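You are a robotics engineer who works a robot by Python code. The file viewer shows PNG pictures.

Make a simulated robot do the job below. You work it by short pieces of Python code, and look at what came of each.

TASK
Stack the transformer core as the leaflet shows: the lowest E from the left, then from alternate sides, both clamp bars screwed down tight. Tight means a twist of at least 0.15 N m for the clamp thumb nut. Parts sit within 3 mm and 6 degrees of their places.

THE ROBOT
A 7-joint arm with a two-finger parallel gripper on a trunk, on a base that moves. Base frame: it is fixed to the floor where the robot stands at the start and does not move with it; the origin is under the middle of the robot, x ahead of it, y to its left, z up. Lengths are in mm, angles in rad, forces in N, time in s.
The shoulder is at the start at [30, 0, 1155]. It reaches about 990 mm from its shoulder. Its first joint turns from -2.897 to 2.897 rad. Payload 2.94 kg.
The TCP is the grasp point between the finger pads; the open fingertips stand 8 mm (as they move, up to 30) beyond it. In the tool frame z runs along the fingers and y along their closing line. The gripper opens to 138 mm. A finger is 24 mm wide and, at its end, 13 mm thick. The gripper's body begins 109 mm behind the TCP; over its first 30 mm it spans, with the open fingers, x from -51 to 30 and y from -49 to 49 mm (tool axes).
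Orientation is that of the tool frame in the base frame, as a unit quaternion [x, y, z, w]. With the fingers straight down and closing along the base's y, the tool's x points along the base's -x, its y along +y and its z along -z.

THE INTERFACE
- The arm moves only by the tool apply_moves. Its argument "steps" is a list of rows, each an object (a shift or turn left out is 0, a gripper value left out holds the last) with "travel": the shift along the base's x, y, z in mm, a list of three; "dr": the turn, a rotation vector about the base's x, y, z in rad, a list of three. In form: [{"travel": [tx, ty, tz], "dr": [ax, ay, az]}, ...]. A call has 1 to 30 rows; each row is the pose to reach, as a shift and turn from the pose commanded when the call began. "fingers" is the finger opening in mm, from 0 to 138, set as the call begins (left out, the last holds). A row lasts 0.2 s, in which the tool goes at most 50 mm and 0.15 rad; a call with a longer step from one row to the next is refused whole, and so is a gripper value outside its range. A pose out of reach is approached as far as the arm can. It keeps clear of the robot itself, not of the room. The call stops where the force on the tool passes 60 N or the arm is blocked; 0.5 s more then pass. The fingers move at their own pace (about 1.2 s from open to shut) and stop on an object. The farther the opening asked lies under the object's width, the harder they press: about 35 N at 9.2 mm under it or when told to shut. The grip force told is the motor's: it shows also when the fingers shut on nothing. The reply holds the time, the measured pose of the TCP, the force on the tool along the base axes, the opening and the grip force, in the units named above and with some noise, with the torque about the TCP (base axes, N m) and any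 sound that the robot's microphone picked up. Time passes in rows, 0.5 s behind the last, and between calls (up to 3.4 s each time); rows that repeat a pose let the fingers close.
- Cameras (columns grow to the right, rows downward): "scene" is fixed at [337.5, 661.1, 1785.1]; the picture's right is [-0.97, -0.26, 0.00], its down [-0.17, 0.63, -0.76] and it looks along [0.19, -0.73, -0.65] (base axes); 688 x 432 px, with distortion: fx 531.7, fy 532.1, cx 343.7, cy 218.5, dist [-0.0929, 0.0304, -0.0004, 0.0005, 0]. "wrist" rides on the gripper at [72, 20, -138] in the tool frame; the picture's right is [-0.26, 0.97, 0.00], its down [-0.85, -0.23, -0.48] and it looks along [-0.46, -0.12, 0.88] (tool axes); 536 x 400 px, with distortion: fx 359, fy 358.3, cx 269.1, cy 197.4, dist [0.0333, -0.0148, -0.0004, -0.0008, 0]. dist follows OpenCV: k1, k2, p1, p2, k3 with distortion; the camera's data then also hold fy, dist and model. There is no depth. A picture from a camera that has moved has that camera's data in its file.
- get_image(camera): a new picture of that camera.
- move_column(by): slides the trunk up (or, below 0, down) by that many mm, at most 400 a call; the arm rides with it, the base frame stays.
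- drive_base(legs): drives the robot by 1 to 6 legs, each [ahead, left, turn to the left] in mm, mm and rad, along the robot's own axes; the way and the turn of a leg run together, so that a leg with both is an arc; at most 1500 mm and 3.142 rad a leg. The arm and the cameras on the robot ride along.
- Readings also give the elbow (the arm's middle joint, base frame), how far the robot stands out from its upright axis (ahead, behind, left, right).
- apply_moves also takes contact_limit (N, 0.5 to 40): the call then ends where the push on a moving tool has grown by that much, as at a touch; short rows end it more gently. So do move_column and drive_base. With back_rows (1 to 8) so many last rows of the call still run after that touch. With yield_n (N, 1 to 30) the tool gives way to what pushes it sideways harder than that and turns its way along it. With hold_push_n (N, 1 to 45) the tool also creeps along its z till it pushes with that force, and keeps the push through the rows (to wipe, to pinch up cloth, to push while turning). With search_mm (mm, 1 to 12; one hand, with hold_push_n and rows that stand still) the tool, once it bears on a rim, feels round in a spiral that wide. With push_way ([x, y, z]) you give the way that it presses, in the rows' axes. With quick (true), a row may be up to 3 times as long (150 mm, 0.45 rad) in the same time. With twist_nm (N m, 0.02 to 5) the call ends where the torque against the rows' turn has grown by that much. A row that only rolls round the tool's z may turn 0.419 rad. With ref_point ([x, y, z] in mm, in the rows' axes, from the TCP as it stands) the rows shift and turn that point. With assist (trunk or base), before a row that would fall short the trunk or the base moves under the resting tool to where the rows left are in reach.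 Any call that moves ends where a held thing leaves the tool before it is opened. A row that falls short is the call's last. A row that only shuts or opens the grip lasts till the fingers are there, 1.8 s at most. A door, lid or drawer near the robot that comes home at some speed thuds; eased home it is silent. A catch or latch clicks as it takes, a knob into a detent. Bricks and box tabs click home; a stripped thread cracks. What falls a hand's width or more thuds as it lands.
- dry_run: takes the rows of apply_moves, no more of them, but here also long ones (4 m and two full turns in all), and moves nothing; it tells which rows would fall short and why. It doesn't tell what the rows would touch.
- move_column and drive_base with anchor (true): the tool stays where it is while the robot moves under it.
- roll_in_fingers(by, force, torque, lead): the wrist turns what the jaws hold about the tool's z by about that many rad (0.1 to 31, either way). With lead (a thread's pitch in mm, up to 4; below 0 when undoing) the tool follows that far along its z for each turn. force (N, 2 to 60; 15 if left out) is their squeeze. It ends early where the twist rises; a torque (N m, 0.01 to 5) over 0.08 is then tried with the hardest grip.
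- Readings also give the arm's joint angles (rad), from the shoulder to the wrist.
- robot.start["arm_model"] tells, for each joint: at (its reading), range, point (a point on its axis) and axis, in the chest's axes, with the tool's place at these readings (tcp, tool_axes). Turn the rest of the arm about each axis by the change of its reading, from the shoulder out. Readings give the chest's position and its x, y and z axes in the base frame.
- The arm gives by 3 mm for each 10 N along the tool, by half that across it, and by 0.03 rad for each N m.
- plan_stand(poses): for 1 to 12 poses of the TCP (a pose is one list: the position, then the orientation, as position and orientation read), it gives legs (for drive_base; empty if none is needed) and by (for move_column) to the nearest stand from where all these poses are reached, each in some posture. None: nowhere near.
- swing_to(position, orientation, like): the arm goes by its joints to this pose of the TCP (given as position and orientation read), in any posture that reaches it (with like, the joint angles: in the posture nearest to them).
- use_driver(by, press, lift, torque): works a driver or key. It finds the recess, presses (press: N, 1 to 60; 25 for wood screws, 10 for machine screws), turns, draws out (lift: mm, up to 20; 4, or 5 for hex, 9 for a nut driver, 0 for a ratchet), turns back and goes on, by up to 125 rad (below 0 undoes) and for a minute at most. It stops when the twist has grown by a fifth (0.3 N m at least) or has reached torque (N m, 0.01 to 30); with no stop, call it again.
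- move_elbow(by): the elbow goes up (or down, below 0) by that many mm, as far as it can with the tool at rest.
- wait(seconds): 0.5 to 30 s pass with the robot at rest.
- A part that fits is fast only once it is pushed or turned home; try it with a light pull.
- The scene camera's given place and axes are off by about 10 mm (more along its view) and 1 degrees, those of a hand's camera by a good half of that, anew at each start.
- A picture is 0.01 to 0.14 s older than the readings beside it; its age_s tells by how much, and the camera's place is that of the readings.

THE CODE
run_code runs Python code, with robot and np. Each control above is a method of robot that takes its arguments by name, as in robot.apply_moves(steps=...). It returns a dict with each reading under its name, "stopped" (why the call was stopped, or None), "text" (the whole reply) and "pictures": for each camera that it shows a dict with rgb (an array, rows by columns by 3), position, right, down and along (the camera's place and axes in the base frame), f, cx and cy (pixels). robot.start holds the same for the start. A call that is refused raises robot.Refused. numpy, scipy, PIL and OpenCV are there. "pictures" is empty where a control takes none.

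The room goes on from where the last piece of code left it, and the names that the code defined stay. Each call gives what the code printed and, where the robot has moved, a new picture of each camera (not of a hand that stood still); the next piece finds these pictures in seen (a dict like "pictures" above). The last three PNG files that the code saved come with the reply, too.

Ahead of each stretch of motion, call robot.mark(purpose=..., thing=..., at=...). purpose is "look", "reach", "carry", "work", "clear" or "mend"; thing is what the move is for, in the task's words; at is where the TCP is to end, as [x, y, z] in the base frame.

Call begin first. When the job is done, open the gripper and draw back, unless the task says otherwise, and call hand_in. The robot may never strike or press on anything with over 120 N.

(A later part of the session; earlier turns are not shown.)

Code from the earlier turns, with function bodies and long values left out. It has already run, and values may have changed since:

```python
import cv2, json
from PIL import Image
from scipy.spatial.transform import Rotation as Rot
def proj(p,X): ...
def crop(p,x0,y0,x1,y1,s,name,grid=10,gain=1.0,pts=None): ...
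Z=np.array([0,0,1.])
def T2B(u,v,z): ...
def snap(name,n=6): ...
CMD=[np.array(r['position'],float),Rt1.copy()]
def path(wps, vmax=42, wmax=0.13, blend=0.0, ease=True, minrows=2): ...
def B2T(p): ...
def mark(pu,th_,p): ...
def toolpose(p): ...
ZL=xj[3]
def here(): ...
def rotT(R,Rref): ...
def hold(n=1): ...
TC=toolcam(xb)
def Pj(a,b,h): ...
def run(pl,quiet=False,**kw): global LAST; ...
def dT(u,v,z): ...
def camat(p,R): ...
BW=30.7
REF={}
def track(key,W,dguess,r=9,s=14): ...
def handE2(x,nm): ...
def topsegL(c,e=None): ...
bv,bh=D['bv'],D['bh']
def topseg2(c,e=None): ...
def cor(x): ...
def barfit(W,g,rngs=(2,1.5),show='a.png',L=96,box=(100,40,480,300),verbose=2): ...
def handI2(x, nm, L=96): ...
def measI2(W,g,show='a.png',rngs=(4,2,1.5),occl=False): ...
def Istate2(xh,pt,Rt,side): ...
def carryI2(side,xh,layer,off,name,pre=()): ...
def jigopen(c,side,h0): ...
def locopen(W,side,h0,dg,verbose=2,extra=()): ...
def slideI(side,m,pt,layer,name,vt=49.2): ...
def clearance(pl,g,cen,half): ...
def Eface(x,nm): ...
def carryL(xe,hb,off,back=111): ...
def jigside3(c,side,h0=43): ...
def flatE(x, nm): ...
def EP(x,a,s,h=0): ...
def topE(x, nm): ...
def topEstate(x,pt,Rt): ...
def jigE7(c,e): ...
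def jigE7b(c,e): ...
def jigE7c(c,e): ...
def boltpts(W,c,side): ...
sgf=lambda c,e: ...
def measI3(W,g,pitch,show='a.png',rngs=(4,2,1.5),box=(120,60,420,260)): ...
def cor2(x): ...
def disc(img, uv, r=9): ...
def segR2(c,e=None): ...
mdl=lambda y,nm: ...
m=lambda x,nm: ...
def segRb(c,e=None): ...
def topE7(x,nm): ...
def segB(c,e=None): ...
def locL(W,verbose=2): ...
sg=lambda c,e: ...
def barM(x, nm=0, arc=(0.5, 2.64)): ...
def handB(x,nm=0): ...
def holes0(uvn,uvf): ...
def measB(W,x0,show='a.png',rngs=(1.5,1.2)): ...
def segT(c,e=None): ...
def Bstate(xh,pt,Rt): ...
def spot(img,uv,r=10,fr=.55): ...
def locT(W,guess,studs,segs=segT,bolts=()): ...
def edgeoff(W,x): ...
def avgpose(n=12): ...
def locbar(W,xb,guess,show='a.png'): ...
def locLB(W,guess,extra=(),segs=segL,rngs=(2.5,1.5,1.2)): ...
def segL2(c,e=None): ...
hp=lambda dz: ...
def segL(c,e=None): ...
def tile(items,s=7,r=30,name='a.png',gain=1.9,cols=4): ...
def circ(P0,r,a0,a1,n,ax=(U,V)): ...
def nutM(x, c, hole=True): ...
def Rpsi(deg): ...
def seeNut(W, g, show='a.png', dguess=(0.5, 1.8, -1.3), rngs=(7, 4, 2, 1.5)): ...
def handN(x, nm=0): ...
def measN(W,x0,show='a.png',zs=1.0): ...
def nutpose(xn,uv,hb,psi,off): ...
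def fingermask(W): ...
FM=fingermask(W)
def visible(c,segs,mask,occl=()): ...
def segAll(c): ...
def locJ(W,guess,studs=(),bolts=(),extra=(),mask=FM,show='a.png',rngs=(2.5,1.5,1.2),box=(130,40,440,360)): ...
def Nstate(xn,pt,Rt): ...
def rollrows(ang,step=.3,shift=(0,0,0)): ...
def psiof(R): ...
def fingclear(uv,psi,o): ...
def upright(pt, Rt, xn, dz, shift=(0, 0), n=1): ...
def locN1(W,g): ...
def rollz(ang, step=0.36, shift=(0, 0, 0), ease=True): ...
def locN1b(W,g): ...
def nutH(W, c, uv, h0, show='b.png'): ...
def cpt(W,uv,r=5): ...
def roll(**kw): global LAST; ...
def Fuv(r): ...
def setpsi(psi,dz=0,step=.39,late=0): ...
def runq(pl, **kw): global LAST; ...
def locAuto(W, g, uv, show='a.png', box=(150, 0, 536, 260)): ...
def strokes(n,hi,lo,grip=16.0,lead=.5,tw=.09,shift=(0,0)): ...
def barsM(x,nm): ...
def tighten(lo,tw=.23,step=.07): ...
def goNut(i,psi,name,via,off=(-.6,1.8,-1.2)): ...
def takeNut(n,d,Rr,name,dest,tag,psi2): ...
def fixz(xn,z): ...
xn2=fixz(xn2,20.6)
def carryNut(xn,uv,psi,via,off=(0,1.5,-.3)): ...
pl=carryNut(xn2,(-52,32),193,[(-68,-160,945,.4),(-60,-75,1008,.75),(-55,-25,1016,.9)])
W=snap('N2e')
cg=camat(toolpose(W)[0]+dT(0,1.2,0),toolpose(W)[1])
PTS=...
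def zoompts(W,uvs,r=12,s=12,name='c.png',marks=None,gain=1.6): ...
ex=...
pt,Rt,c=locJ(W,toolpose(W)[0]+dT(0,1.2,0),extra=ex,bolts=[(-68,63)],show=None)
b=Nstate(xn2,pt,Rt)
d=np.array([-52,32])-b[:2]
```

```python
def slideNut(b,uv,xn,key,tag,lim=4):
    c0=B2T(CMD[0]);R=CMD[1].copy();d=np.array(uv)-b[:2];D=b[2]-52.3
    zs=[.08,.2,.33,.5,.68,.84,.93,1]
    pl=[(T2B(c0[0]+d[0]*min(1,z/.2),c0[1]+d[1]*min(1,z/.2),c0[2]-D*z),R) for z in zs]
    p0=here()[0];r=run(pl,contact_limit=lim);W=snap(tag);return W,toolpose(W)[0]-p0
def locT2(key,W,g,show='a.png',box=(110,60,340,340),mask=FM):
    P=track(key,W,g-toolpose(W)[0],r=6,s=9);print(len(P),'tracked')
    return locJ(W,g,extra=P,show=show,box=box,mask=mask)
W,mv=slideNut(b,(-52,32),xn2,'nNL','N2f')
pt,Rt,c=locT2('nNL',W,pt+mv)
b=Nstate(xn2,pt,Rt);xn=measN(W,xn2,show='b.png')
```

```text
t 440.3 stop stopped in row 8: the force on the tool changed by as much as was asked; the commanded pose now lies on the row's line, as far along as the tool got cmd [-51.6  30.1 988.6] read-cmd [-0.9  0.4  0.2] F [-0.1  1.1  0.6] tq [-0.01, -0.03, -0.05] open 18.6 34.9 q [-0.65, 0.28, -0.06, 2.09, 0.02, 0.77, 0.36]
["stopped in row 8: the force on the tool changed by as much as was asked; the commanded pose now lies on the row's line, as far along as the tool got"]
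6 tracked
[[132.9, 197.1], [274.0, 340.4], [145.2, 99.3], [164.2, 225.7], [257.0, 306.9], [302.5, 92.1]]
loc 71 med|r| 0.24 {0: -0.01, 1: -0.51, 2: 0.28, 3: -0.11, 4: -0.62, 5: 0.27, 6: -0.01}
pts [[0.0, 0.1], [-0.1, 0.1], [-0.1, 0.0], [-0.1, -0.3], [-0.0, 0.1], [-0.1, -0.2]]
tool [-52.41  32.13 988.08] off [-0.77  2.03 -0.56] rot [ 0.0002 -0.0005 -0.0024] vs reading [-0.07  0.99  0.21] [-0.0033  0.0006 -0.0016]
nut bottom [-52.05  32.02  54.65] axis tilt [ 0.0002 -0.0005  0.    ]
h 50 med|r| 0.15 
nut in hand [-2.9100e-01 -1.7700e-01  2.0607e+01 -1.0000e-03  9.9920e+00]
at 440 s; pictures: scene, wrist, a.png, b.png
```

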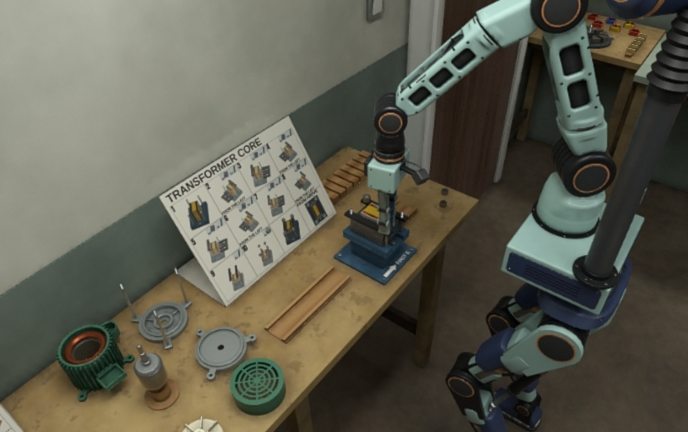

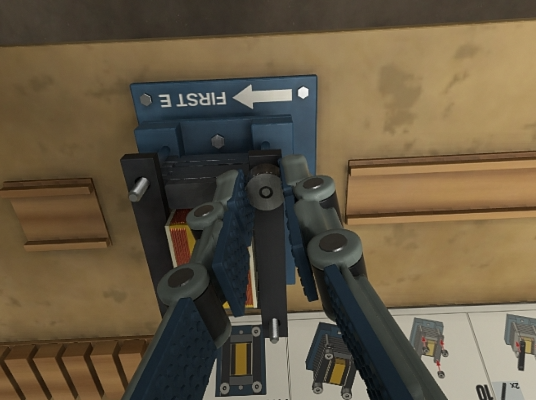

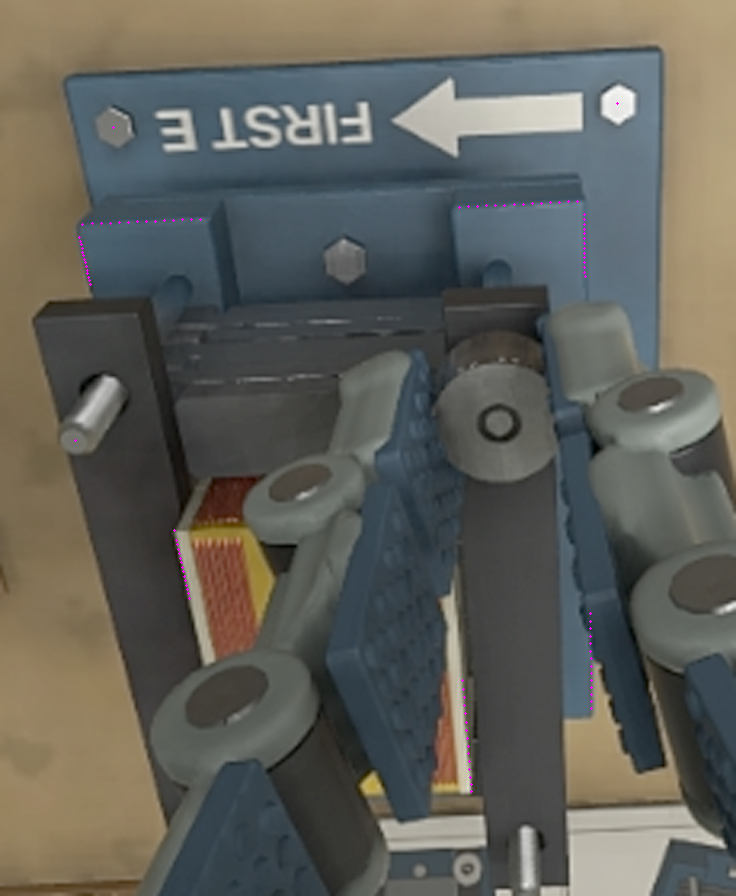

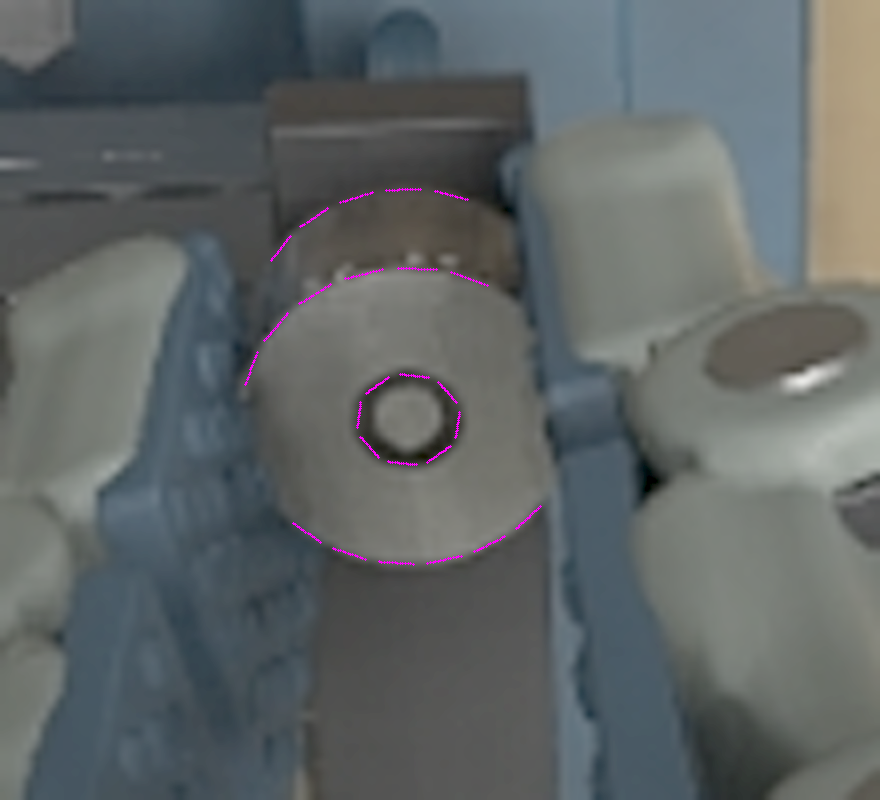

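```python
def firststroke(hi,lo):
    r=runq(setpsi(lo,dz=-.7,step=.3),twist_nm=.12);print('first',Fuv(r).round(1),r['torque'],r['stopped'])
    if r['stopped']: return r
    r=runq(hold(2)+setpsi(hi,dz=.3),fingers=27);return r
mark('work','second thumb nut, screwed down',Pj(-52,32,84))
r=firststroke(193,107)
if not r['stopped']: r,tot=strokes(4,193,107,lead=.75)
W=snap('N2g')
FM2=cv2.dilate(FM,np.ones((1,21),np.uint8))
pt,Rt,c=locT2('nNL',W,toolpose(W)[0]+dT(0,1,0),mask=FM2)
x=nutH(W,c,np.array([-52,32]),65);print('tips h',B2T(pt)[2]-ZL-31.4,'stud in tool',(Rt.T@(Pj(-52,32,60)-pt)).round(2),rotT(Rt,Rpsi(psiof(Rt))))
```

```text
first [-2.   0.9 -1. ] [0.01, 0.01, 0.03] None
0 t 445.4 F [-1.8  0.9 -0.3] tq [0.06, -0.01, 0.04] open 18.6 8.7 psi 107 z 989.6  
1 t 448.7 F [-1.5  3.5  0.3] tq [0.1, -0.03, 0.01] open 18.7 7.4 psi 107 z 988.2  
2 t 452.1 F [-0.8  1.1  0. ] tq [0.01, -0.01, 0.03] open 18.9 6.9 psi 107 z 988.1  
3 t 455.4 F [-2.3  2.5  0.4] tq [0.03, -0.02, 0.01] open 18.8 7.5 psi 107 z 987.0  
6 tracked
[[134.6, 198.3], [276.3, 341.1], [146.8, 100.7], [166.0, 226.6], [258.9, 307.6], [304.0, 92.0]]
loc 38 med|r| 0.23 {0: -0.65, 1: 0.23, 2: -0.31, 3: -0.03}
pts [[0.1, -0.0], [-0.1, 0.1], [-0.2, -0.3], [-0.1, -0.2], [0.1, 0.1], [-0.1, 0.1]]
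tool [-52.53  31.43 987.69] off [-0.67  0.97  0.17] rot [-0.0028  0.0004 -0.0084] vs reading [-0.32  0.91 -0.29] [-0.0014  0.0014 -0.0092]
n 36 med|r| 0.07 
nut top [-52.01  31.92  65.23]
tips h 55.35725780976859 stud in tool [-0.67  0.51 26.76] [-0.0028  0.0004  0.    ]
at 457 s; pictures: scene, wrist, a.png, b.png
```

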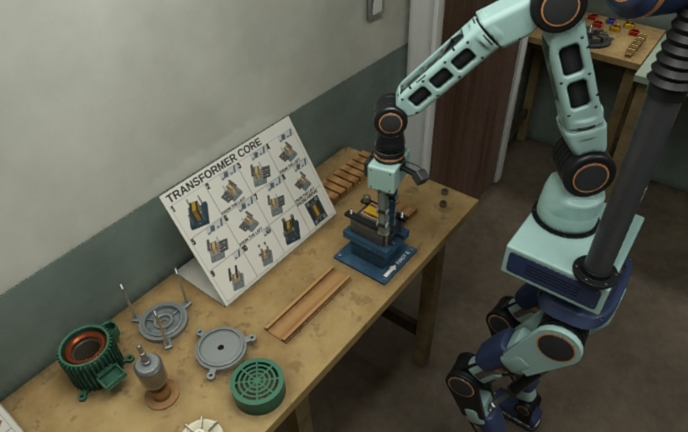

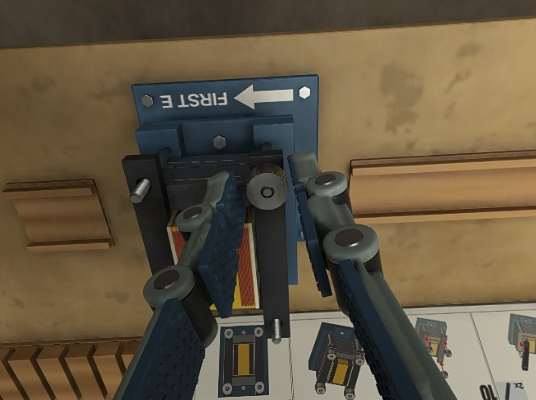

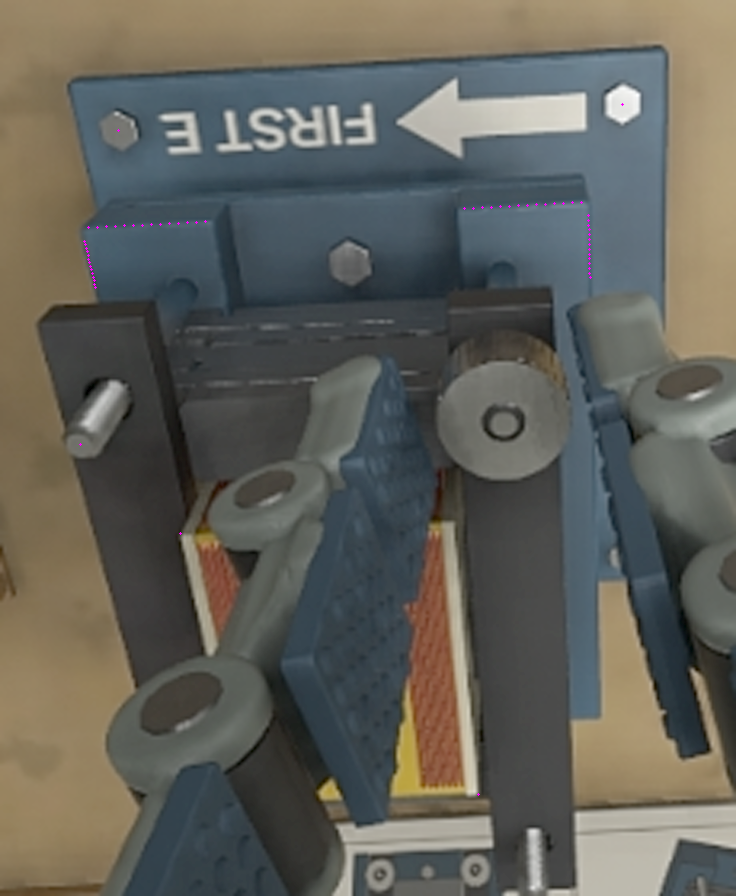

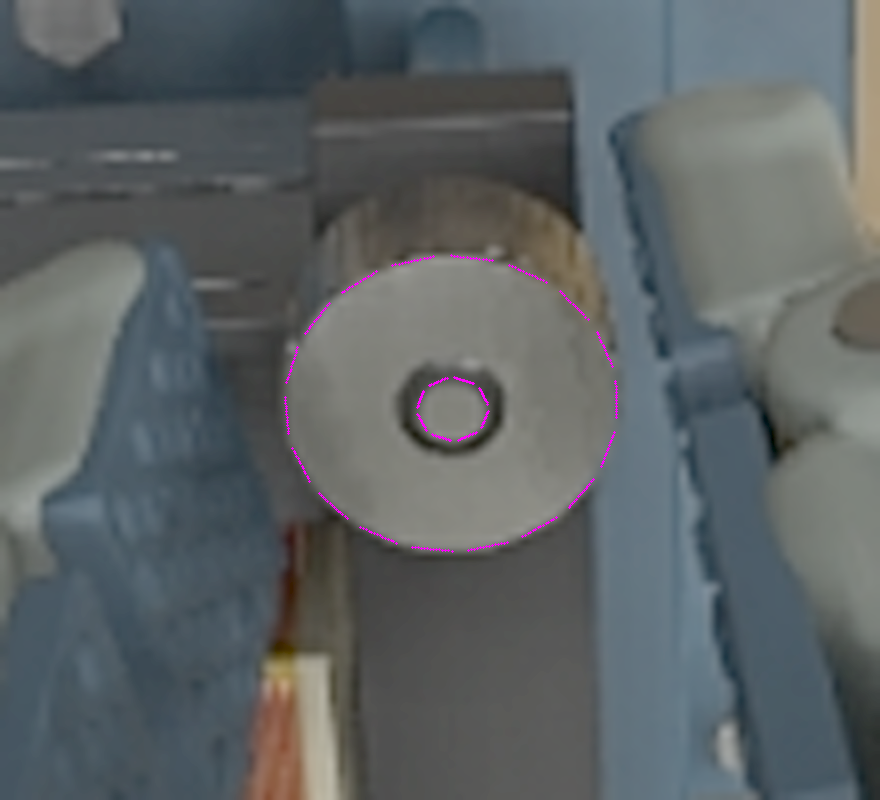

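```python
r,tot=strokes(15,193,107,lead=.85,shift=(-.2,.6));print(tot)
W=snap('N2h')
crop(W,200,130,340,260,7,'a.png',gain=1.6)
```

```text
0 t 458.8 F [-3.  -1.1  0.6] tq [-0.04, 0.09, 0.03] open 18.9 6.9 psi 107 z 988.7  
1 t 462.5 F [ 0.5 -1.1 -0.6] tq [0.01, -0.02, 0.02] open 18.7 6.4 psi 107 z 986.8  
2 t 466.3 F [ 1.9  1.1 -0.6] tq [0.01, -0.06, 0.03] open 18.8 7.3 psi 107 z 986.9  
3 t 470.3 F [ 0.3  0.3 -2. ] tq [-0.01, -0.01, -0.02] open 18.5 7.6 psi 107 z 986.8  
4 t 474.2 F [ 1.6 -1.8  0.5] tq [-0.07, 0.0, 0.02] open 18.7 6.8 psi 107 z 986.6  
5 t 477.6 F [ 0.8  0.7 -0.8] tq [0.0, -0.03, 0.01] open 18.8 6.3 psi 107 z 986.8  
6 t 481.0 F [ 1.8 -2.6  0.8] tq [-0.06, -0.02, 0.02] open 19.1 6.5 psi 107 z 985.8  
7 t 484.4 F [ 0.2 -0.1 -0.3] tq [0.0, -0.02, 0.03] open 18.8 7.4 psi 107 z 986.4  
8 t 487.7 F [-0.5 -0.6  0. ] tq [0.02, 0.03, 0.02] open 19.2 6.5 psi 107 z 986.3  
9 t 491.5 F [-0.2 -1.1  0.1] tq [-0.01, 0.04, 0.05] open 18.7 8.1 psi 134 z 984.7 stopped in row 5: the torque grew by the amount asked; the commanded pose is now the measured one 
832.6686448437936
at 492 s; pictures: scene, wrist, a.png
```

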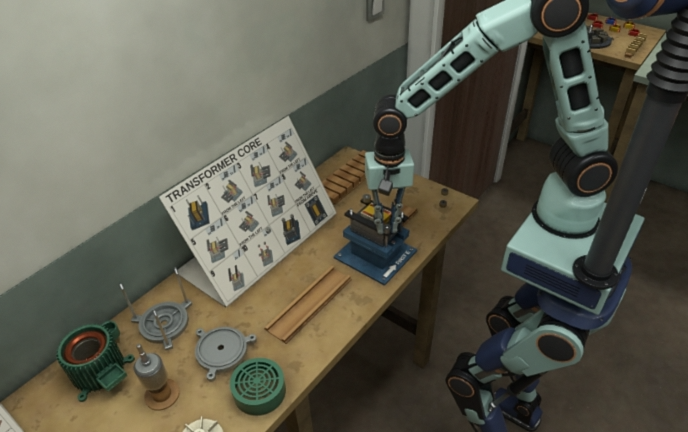

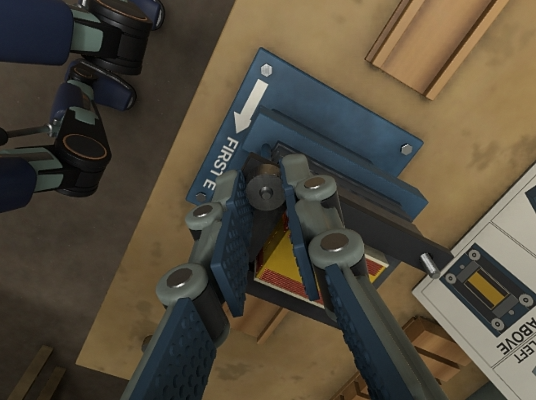

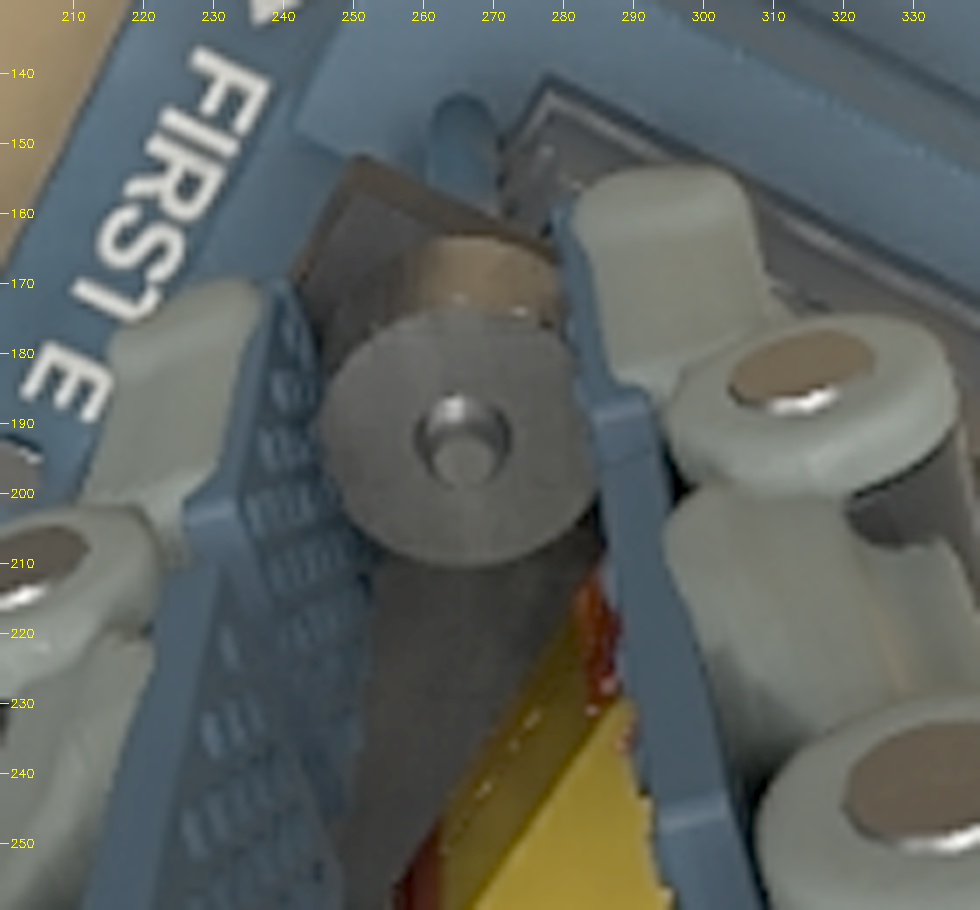

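```python
r=runq(hold(1)+setpsi(172),fingers=27)
r=tighten(112)
W=snap('N2i')
crop(W,200,130,340,260,7,'a.png',gain=1.6)
```

```text
clock: 499.1
position: [510.1, -239.8, 984.3]
orientation: [0.554, 0.832, -0.002, 0.002]
wrist_force: [0.4, 0.1, -0.5]
torque: [0.01, -0.01, 0.02]
opening: 19.2
gripper_force: 34.5
joint angles: [-0.766, 0.293, -0.183, 2.093, 0.068, 0.761, 1.33]
elbow: [248.0, -279.1, 1490.2]
joints allow a turn about the tool's z of: [2.618, -5.411]
trunk travel left (down, up): [-373.0, 81.0]
robot x, y, heading: [87.8, -310.4, -0.385]
stands out: [416.0, 283.0, 315.0, 283.0]
chest position: [90.2, -313.5, 1151.6]
chest axes: [[0.9262, -0.377, 0.0], [0.377, 0.9262, 0.0], [0.0, 0.0, 1.0]]
stopped in row 12: the torque grew by the amount asked; the commanded pose is now the measured one
turned 36.6 psi 135.4
at 499 s; pictures: scene, wrist, a.png
```

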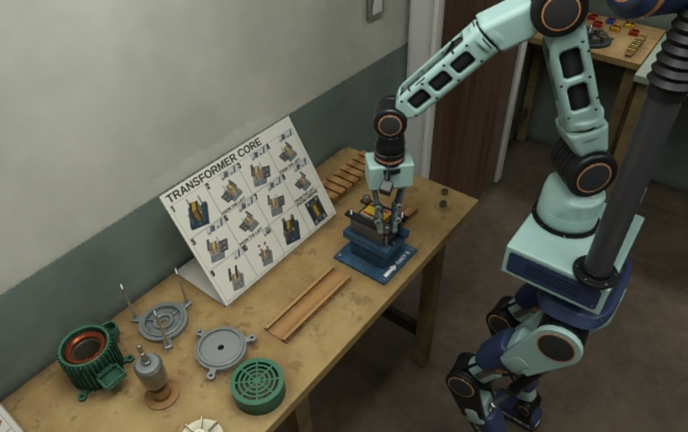

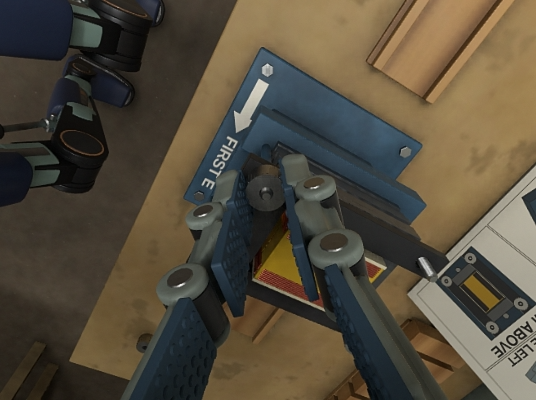

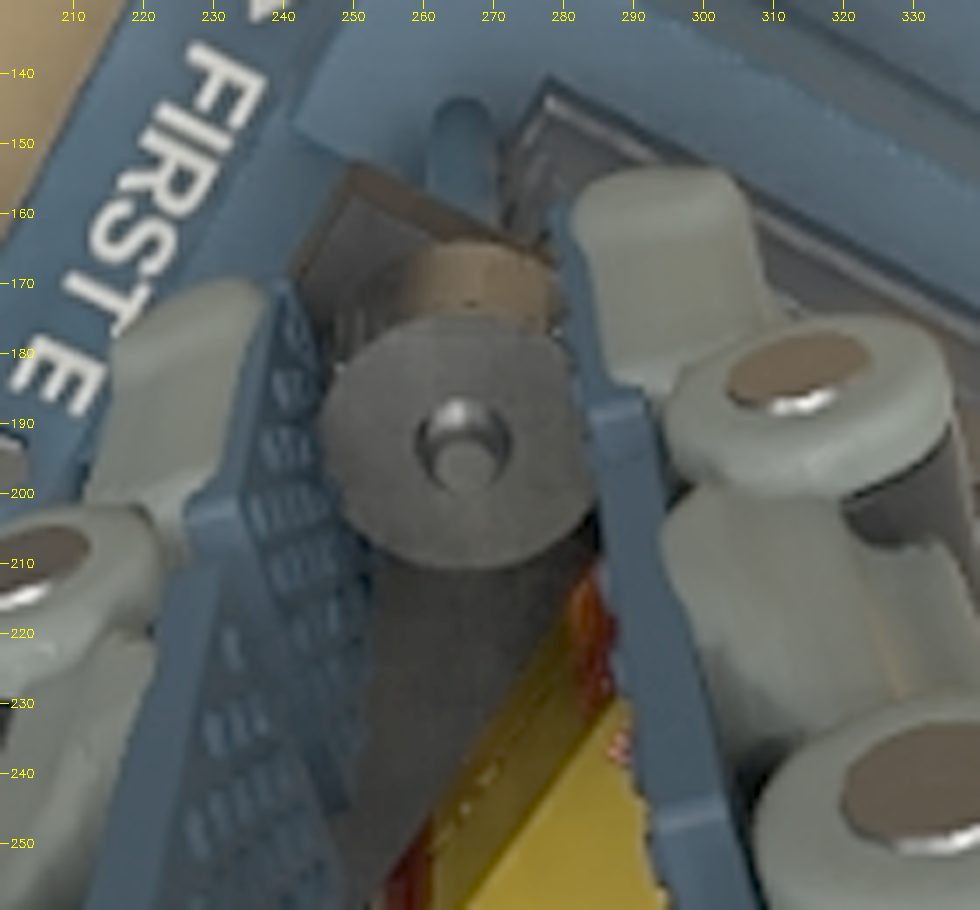

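```python
pl,n=goNut(1,205,'third thumb nut',[(-51,5,1014,.1),(-49,-60,1010,.32),(-44,-175,970,.7)])
mark('reach','third thumb nut',T2B(n[0],n[1],849))
r=run(pl,fingers=36)
W=snap('N3a')
x,d,Rr=seeNut(W,n,dguess=(-.6,1.2,-1))
```

```text
[[-52.0, 31.0, 986.0, 135.0], [-52.0, 31.0, 991.0, 135.0], [-52.0, 31.0, 1006.0, 135.0], [-52.0, 18.0, 1011.0, 139.0], [-51.0, -7.0, 1014.0, 145.0], [-50.0, -37.0, 1012.0, 152.0], [-49.0, -68.0, 1009.0, 160.0], [-47.0, -99.0, 1002.0, 167.0], [-46.0, -131.0, 990.0, 174.0], [-45.0, -161.0, 977.0, 181.0], [-43.0, -190.0, 963.0, 187.0], [-41.0, -221.0, 946.0, 192.0], [-39.0, -249.0, 926.0, 198.0], [-38.0, -269.0, 902.0, 203.0], [-39.0, -276.0, 881.0, 205.0], [-39.0, -277.0, 873.0, 205.0], [-39.0, -277.0, 869.0, 205.0]]
t 503.3 stop None cmd [ -39.2 -277.2  869.2] read-cmd [ 0.6  1.  -1.1] F [-0.1  0.6 -0.2] tq [-0.03, 0.03, -0.01] open 36.1 0.1 q [0.11, 0.48, -0.14, 2.3, 0.19, 0.36, -0.84]
n 64 med|r| 0.14 
nut [ -40.24 -275.59  828.37] tool [ -39.13 -275.22  867.28] delta [ -1.11  -0.36 -38.91] rot [ 0.0049 -0.0016 -0.0044]
at 503 s; pictures: scene, wrist, a.png
```

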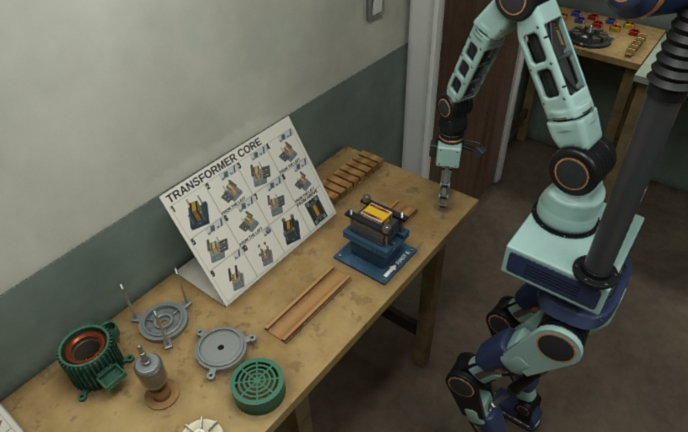

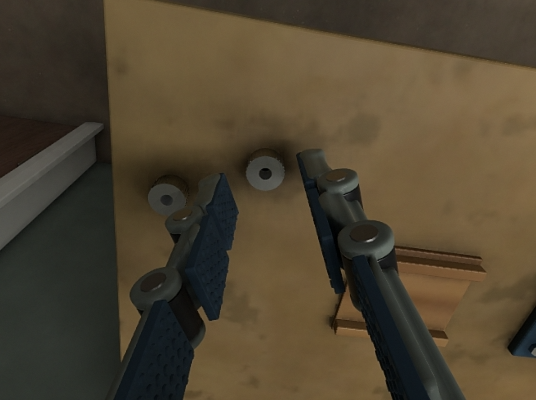

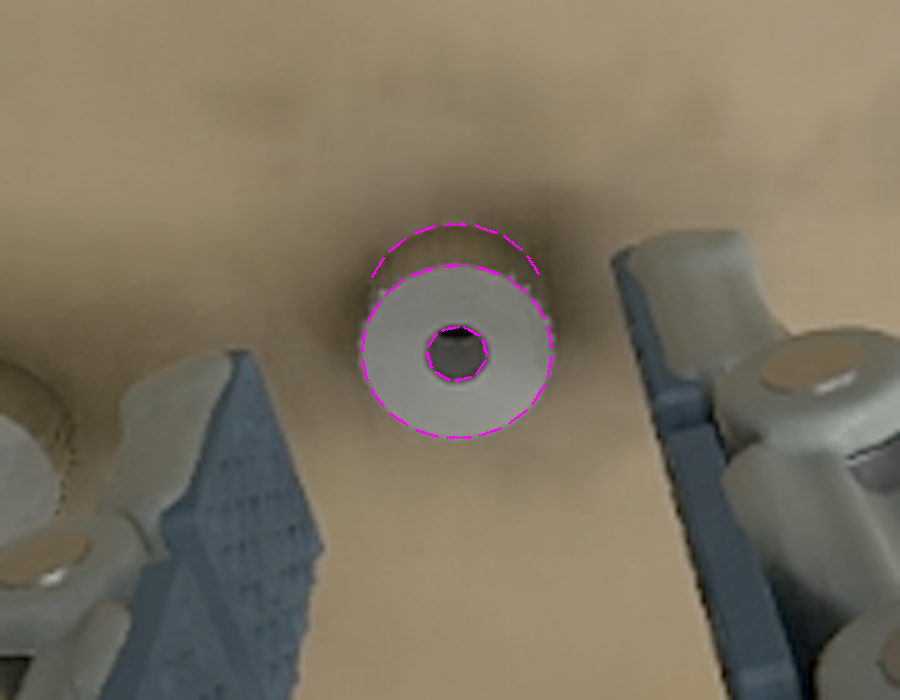

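```python
xn3=takeNut(n,d,Rr,'third thumb nut',(52,32),'N3',253)
```

```text
[ -1.86  -0.36 -17.51]
t 504.5 stop None cmd [ -41.1 -277.6  851.7] read-cmd [-1.5 -0.2  0.7] F [0.4 0.2 0.5] tq [-0.01, 0.03, 0.02] open 36.1 0.1 q [0.13, 0.53, -0.12, 2.31, 0.2, 0.31, -0.85]
n 65 med|r| 0.23 
nut [ -39.41 -275.42  828.61] tool [ -41.8  -276.14  849.88] delta [  2.39   0.72 -21.27] rot [ 0.0029 -0.0006 -0.0043]
in tool [-2.44 -0.39 21.28]
t 505.7 stop None cmd [ -41.1 -277.6  851.7] read-cmd [-1.6 -0.1  0.8] F [0.3 0.2 0.1] tq [0.01, 0.0, -0.01] open 19.9 34.9 q [0.13, 0.53, -0.12, 2.31, 0.2, 0.31, -0.85]
['mean force: [0.2, 0.2, 0.04]']
h 49 med|r| 0.24 
nut in hand [-2.5530e+00 -1.0500e-01  2.1209e+01  8.0000e-03  9.9920e+00]
t 507.2 stop None cmd [ -40.1 -267.6  883.7] read-cmd [-0.   0.1  0.7] F [ 0.  -0.1 -0.3] tq [-0.03, 0.0, 0.02] open 19.9 34.3 q [0.09, 0.43, -0.13, 2.32, 0.15, 0.39, -0.86]
h 49 med|r| 0.18 
nut in hand [-2.6760e+00 -1.2900e-01  2.1397e+01  2.0000e-03  9.9880e+00]
at 507 s; pictures: scene, wrist, a.png
```

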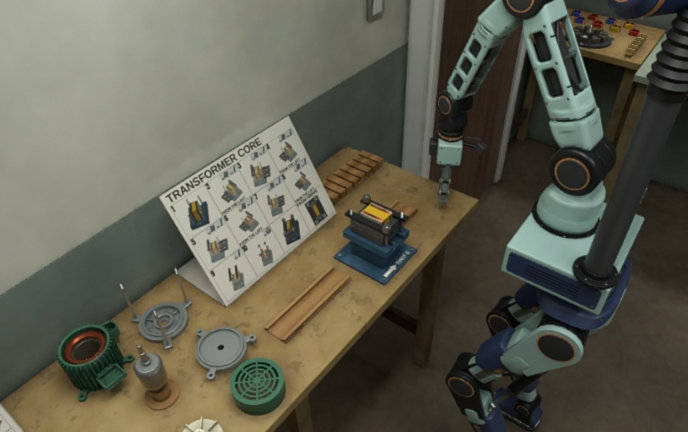

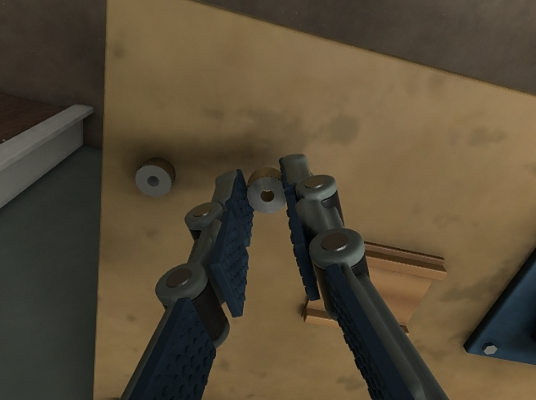

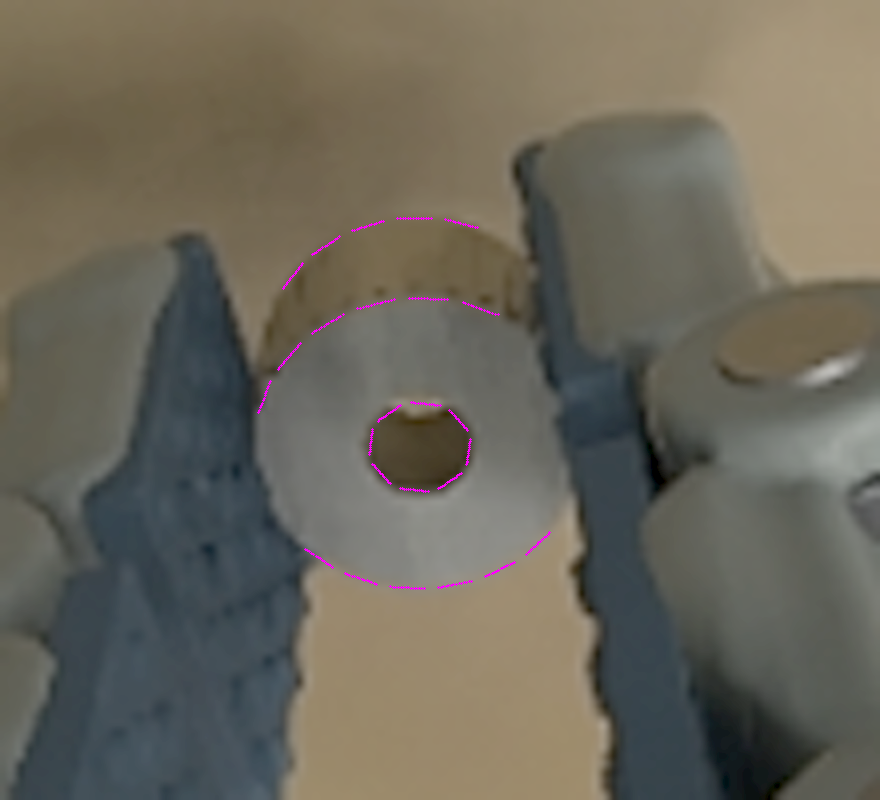

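```python
xn3=fixz(xn3,21.3);print(xn3)
pl=carryNut(xn3,(52,32),253,[(-14,-185,945,.33),(16,-85,1008,.68),(36,-22,1016,.88)],off=(.2,.7,-.4))
r=run(pl)
W=snap('N3e');xn=measN(W,xn3,show=None)
cg=camat(toolpose(W)[0]+dT(0,.5,0),toolpose(W)[1])
crop(W,60,0,480,380,2.7,'b.png',gain=1.5,grid=20,pts=proj(cg,PTS))
```

```text
[-2.62581109e+00 -1.15816138e-01  2.13000000e+01  1.66040224e-03
  9.98831715e+00]
[[-38.0, -261.0, 889.0, 211.0], [-34.0, -249.0, 898.0, 213.0], [-30.0, -236.0, 908.0, 215.0], [-26.0, -223.0, 918.0, 218.0], [-21.0, -209.0, 928.0, 220.0], [-17.0, -195.0, 938.0, 222.0], [-13.0, -182.0, 947.0, 225.0], [-9.0, -168.0, 958.0, 227.0], [-5.0, -154.0, 968.0, 229.0], [-1.0, -140.0, 979.0, 231.0], [4.0, -126.0, 989.0, 233.0], [8.0, -112.0, 998.0, 235.0], [12.0, -98.0, 1004.0, 237.0], [17.0, -82.0, 1009.0, 240.0], [22.0, -67.0, 1012.0, 242.0], [27.0, -50.0, 1014.0, 244.0], [32.0, -34.0, 1016.0, 246.0], [38.0, -17.0, 1016.0, 248.0], [42.0, -0.0, 1015.0, 251.0], [47.0, 16.0, 1014.0, 253.0], [51.0, 29.0, 1010.0, 253.0], [51.0, 29.0, 1004.0, 253.0]]
t 512.1 stop None cmd [  50.9   28.8 1004.5] read-cmd [-1.8  1.1 -0.7] F [ 0.4 -0.2  0.9] tq [0.0, 0.01, -0.01] open 19.9 34.6 q [-0.42, 0.45, 0.07, 1.77, -0.04, 0.92, -0.75]
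h 50 med|r| 0.12 
nut in hand [-2.5850e+00 -1.1900e-01  2.1215e+01  5.0000e-03  9.9970e+00]
at 512 s; pictures: scene, wrist, b.png
```

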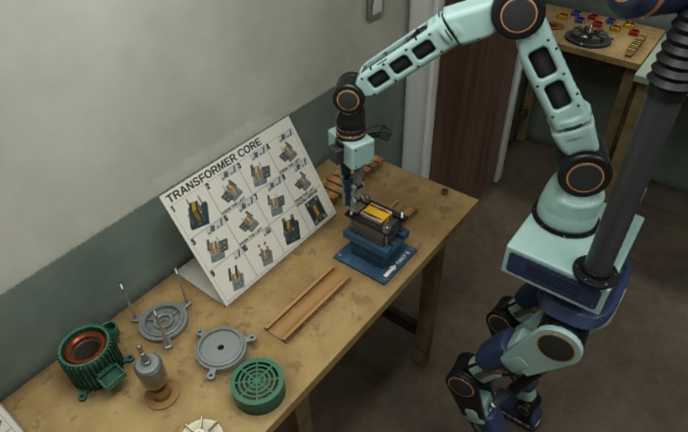

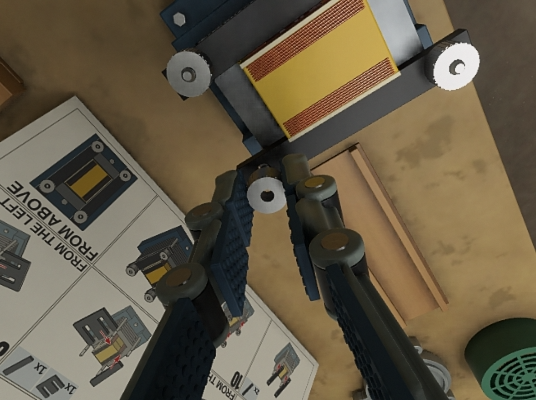

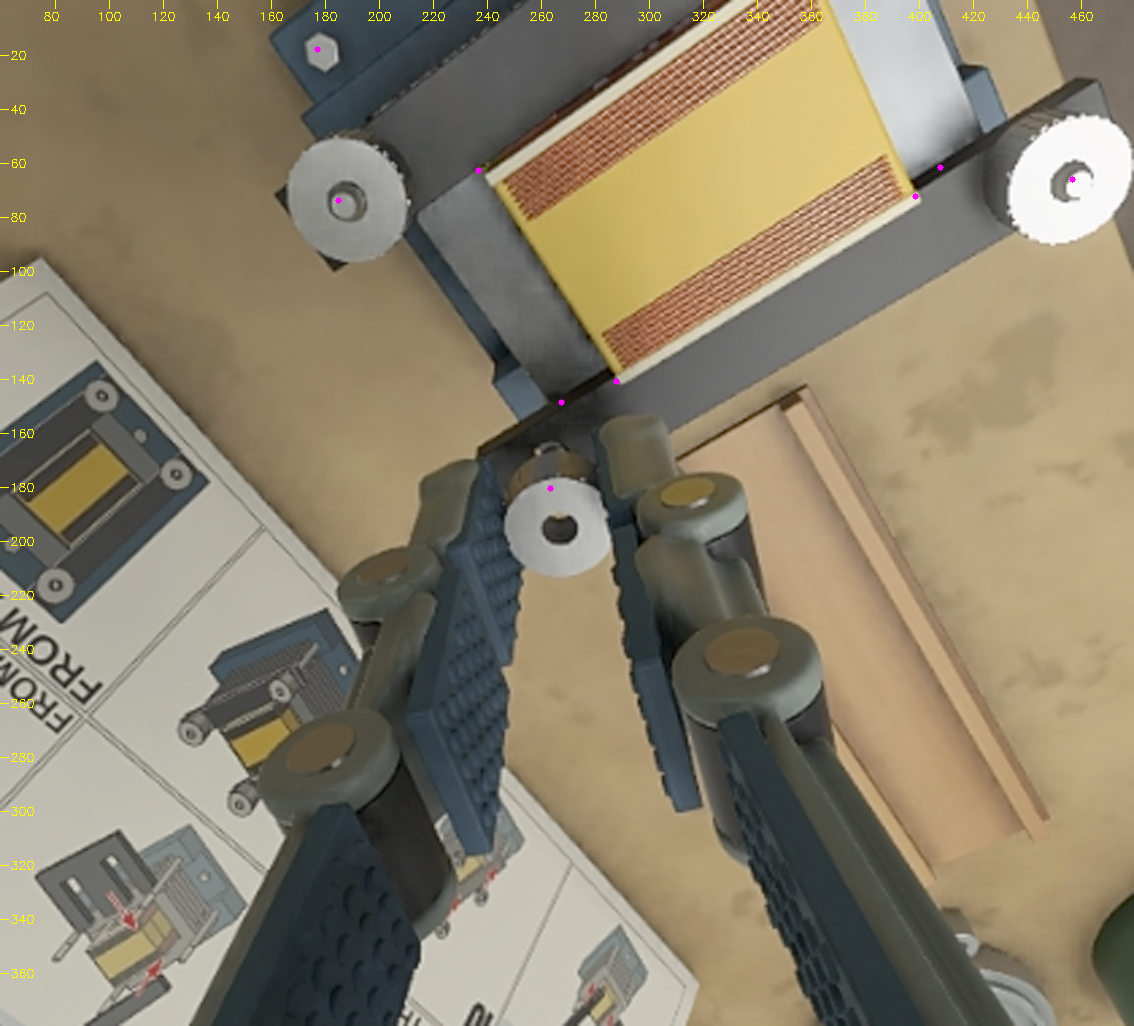

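```python
ex=[(Pj(52,-32,65.45),np.array([187,75.5])),(Pj(-52,32,65.45),np.array([459.3,67.7])),(Pj(68,-63,-73.7),np.array([179,18.5])),(Pj(BW,-bv,bh),np.array([238.5,64.5])),(Pj(BW,bv,bh),np.array([289.7,141.8])),(Pj(-BW,bv,bh),np.array([400.5,74]))]
pt,Rt,c=locJ(W,toolpose(W)[0]+dT(0,.5,0),extra=ex,box=(150,0,500,230))
b=Nstate(xn3,pt,Rt)
zoompts(W,[e[1] for e in ex],marks=proj(c,[e[0] for e in ex]))
```

```text
[[187.0, 75.5], [459.3, 67.7], [179.0, 18.5], [238.5, 64.5], [289.7, 141.8], [400.5, 74.0]]
loc 119 med|r| 0.12 {0: 0.14, 1: 0.59, 2: -0.03, 3: -0.41, 4: 0.63}
pts [[0.4, 0.2], [-0.4, 0.0], [0.2, 0.3], [0.4, 0.0], [0.0, 0.5], [0.3, 0.2]]
tool [  49.79   29.24 1004.11] off [-1.13  0.41 -0.37] rot [ 0.0024 -0.0057 -0.0094] vs reading [ 0.26 -0.74 -0.14] [-0.0007 -0.0043 -0.0018]
nut bottom [50.88 31.78 69.99] axis tilt [ 0.0024 -0.0057 -0.    ]
at 512 s; pictures: a.png, c.png
```

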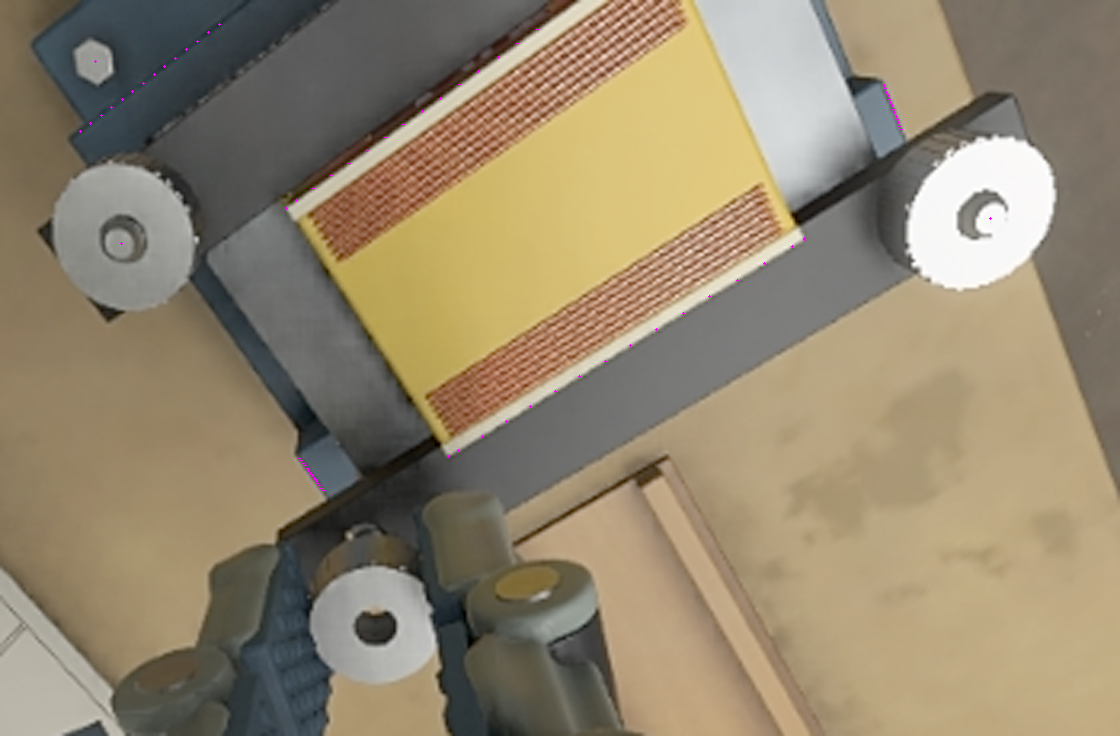

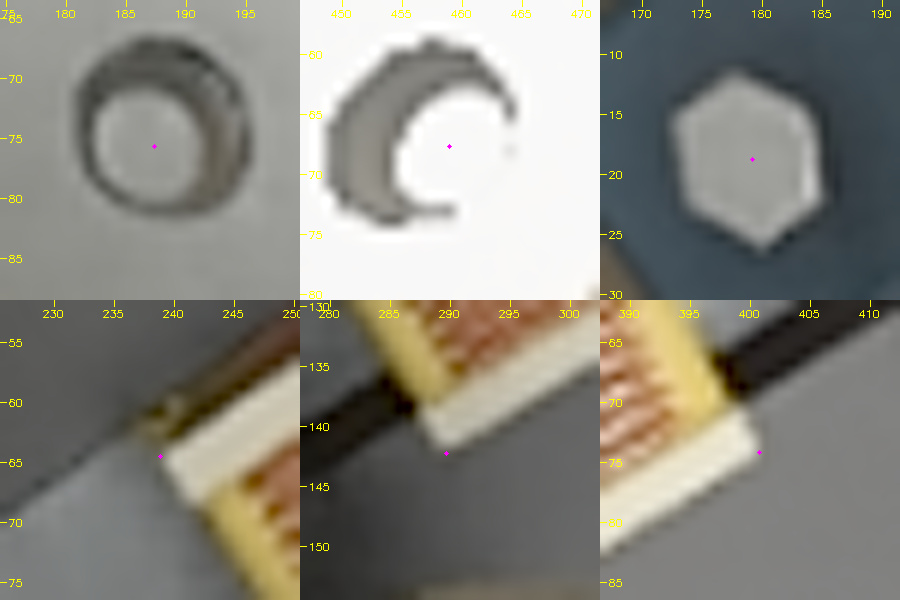

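```python
REF['nFL']=(W,c,[e[0] for e in ex])
for p in (253,248,243,175,170,167):
    Rp=Rpsi(p);ax=np.array([52,32])+B2T(T2B(0,0,0)+Rp@np.array([2.0,-.3,0]))[:2];print(p,round(fingclear(ax,p,20),1),round(fingclear(ax,p,28),1),round(fingclear(np.array([52,32]),p,28),1))
def slideNut(b,uv,xn,tag,lim=4,dpsi=0):
    c0=CMD[0].copy();R=CMD[1].copy();d=np.array(uv)-b[:2];D=b[2]-52.3;a=R@np.array([xn[0]+.6,xn[1]+.4,0]);pl=[]
    for z in [.08,.2,.33,.5,.68,.84,.93,1]:
        s=min(1,z/.2);Q=Rot.from_rotvec(Z*np.radians(dpsi)*min(1,max(0,(z-.33)/.35))).as_matrix();pl.append((c0+dT(d[0]*s,d[1]*s,-D*z)+a-Q@a,Q@R))
    p0=here()[0];r=run(pl,contact_limit=lim);W=snap(tag);return W,toolpose(W)[0]-p0
W,mv=slideNut(b,(52,32),xn3,'N3f',dpsi=-4)
pt,Rt,c=locT2('nFL',W,pt+mv,box=(150,0,520,240))
b=Nstate(xn3,pt,Rt);xn=measN(W,xn3,show='b.png')
```

```text
253 0.6 0.6 2.7
248 2.2 2.2 4.1
243 3.5 3.5 5.5
175 4.8 4.5 6.5
170 3.0 2.3 4.3
167 1.9 1.0 3.0
t 514.1 stop stopped in row 7: the force on the tool changed by as much as was asked; the commanded pose now lies on the row's line, as far along as the tool got cmd [ 52.6  28.6 989.2] read-cmd [-1.6 -0.   1.6] F [ 0.9  0.7 -0.5] tq [0.04, 0.07, 0.0] open 19.9 34.7 q [-0.43, 0.48, 0.06, 1.78, -0.03, 0.89, -0.7]
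["stopped in row 7: the force on the tool changed by as much as was asked; the commanded pose now lies on the row's line, as far along as the tool got"]
6 tracked
[[175.4, 86.7], [472.6, 57.4], [170.7, 26.2], [230.5, 70.5], [290.5, 149.9], [407.6, 69.3]]
loc 124 med|r| 0.08 {0: 0.09, 1: 0.12, 2: -0.02, 3: -0.46, 4: 0.7}
pts [[0.2, -0.0], [-0.2, 0.5], [0.2, 0.1], [0.0, 0.2], [0.5, 0.2], [0.2, -0.1]]
tool [ 50.8   29.23 989.46] off [-1.76  0.67  0.26] rot [-0.0026 -0.0022 -0.0039] vs reading [-0.38 -0.47  0.49] [-0.0026 -0.0022 -0.0039]
nut bottom [51.95 31.63 55.33] axis tilt [-0.     -0.0026 -0.    ]
h 50 med|r| 0.09 
nut in hand [-2.5210e+00 -8.2000e-02  2.1369e+01  1.0000e-03  9.9890e+00]
at 514 s; pictures: scene, wrist, a.png, b.png
```

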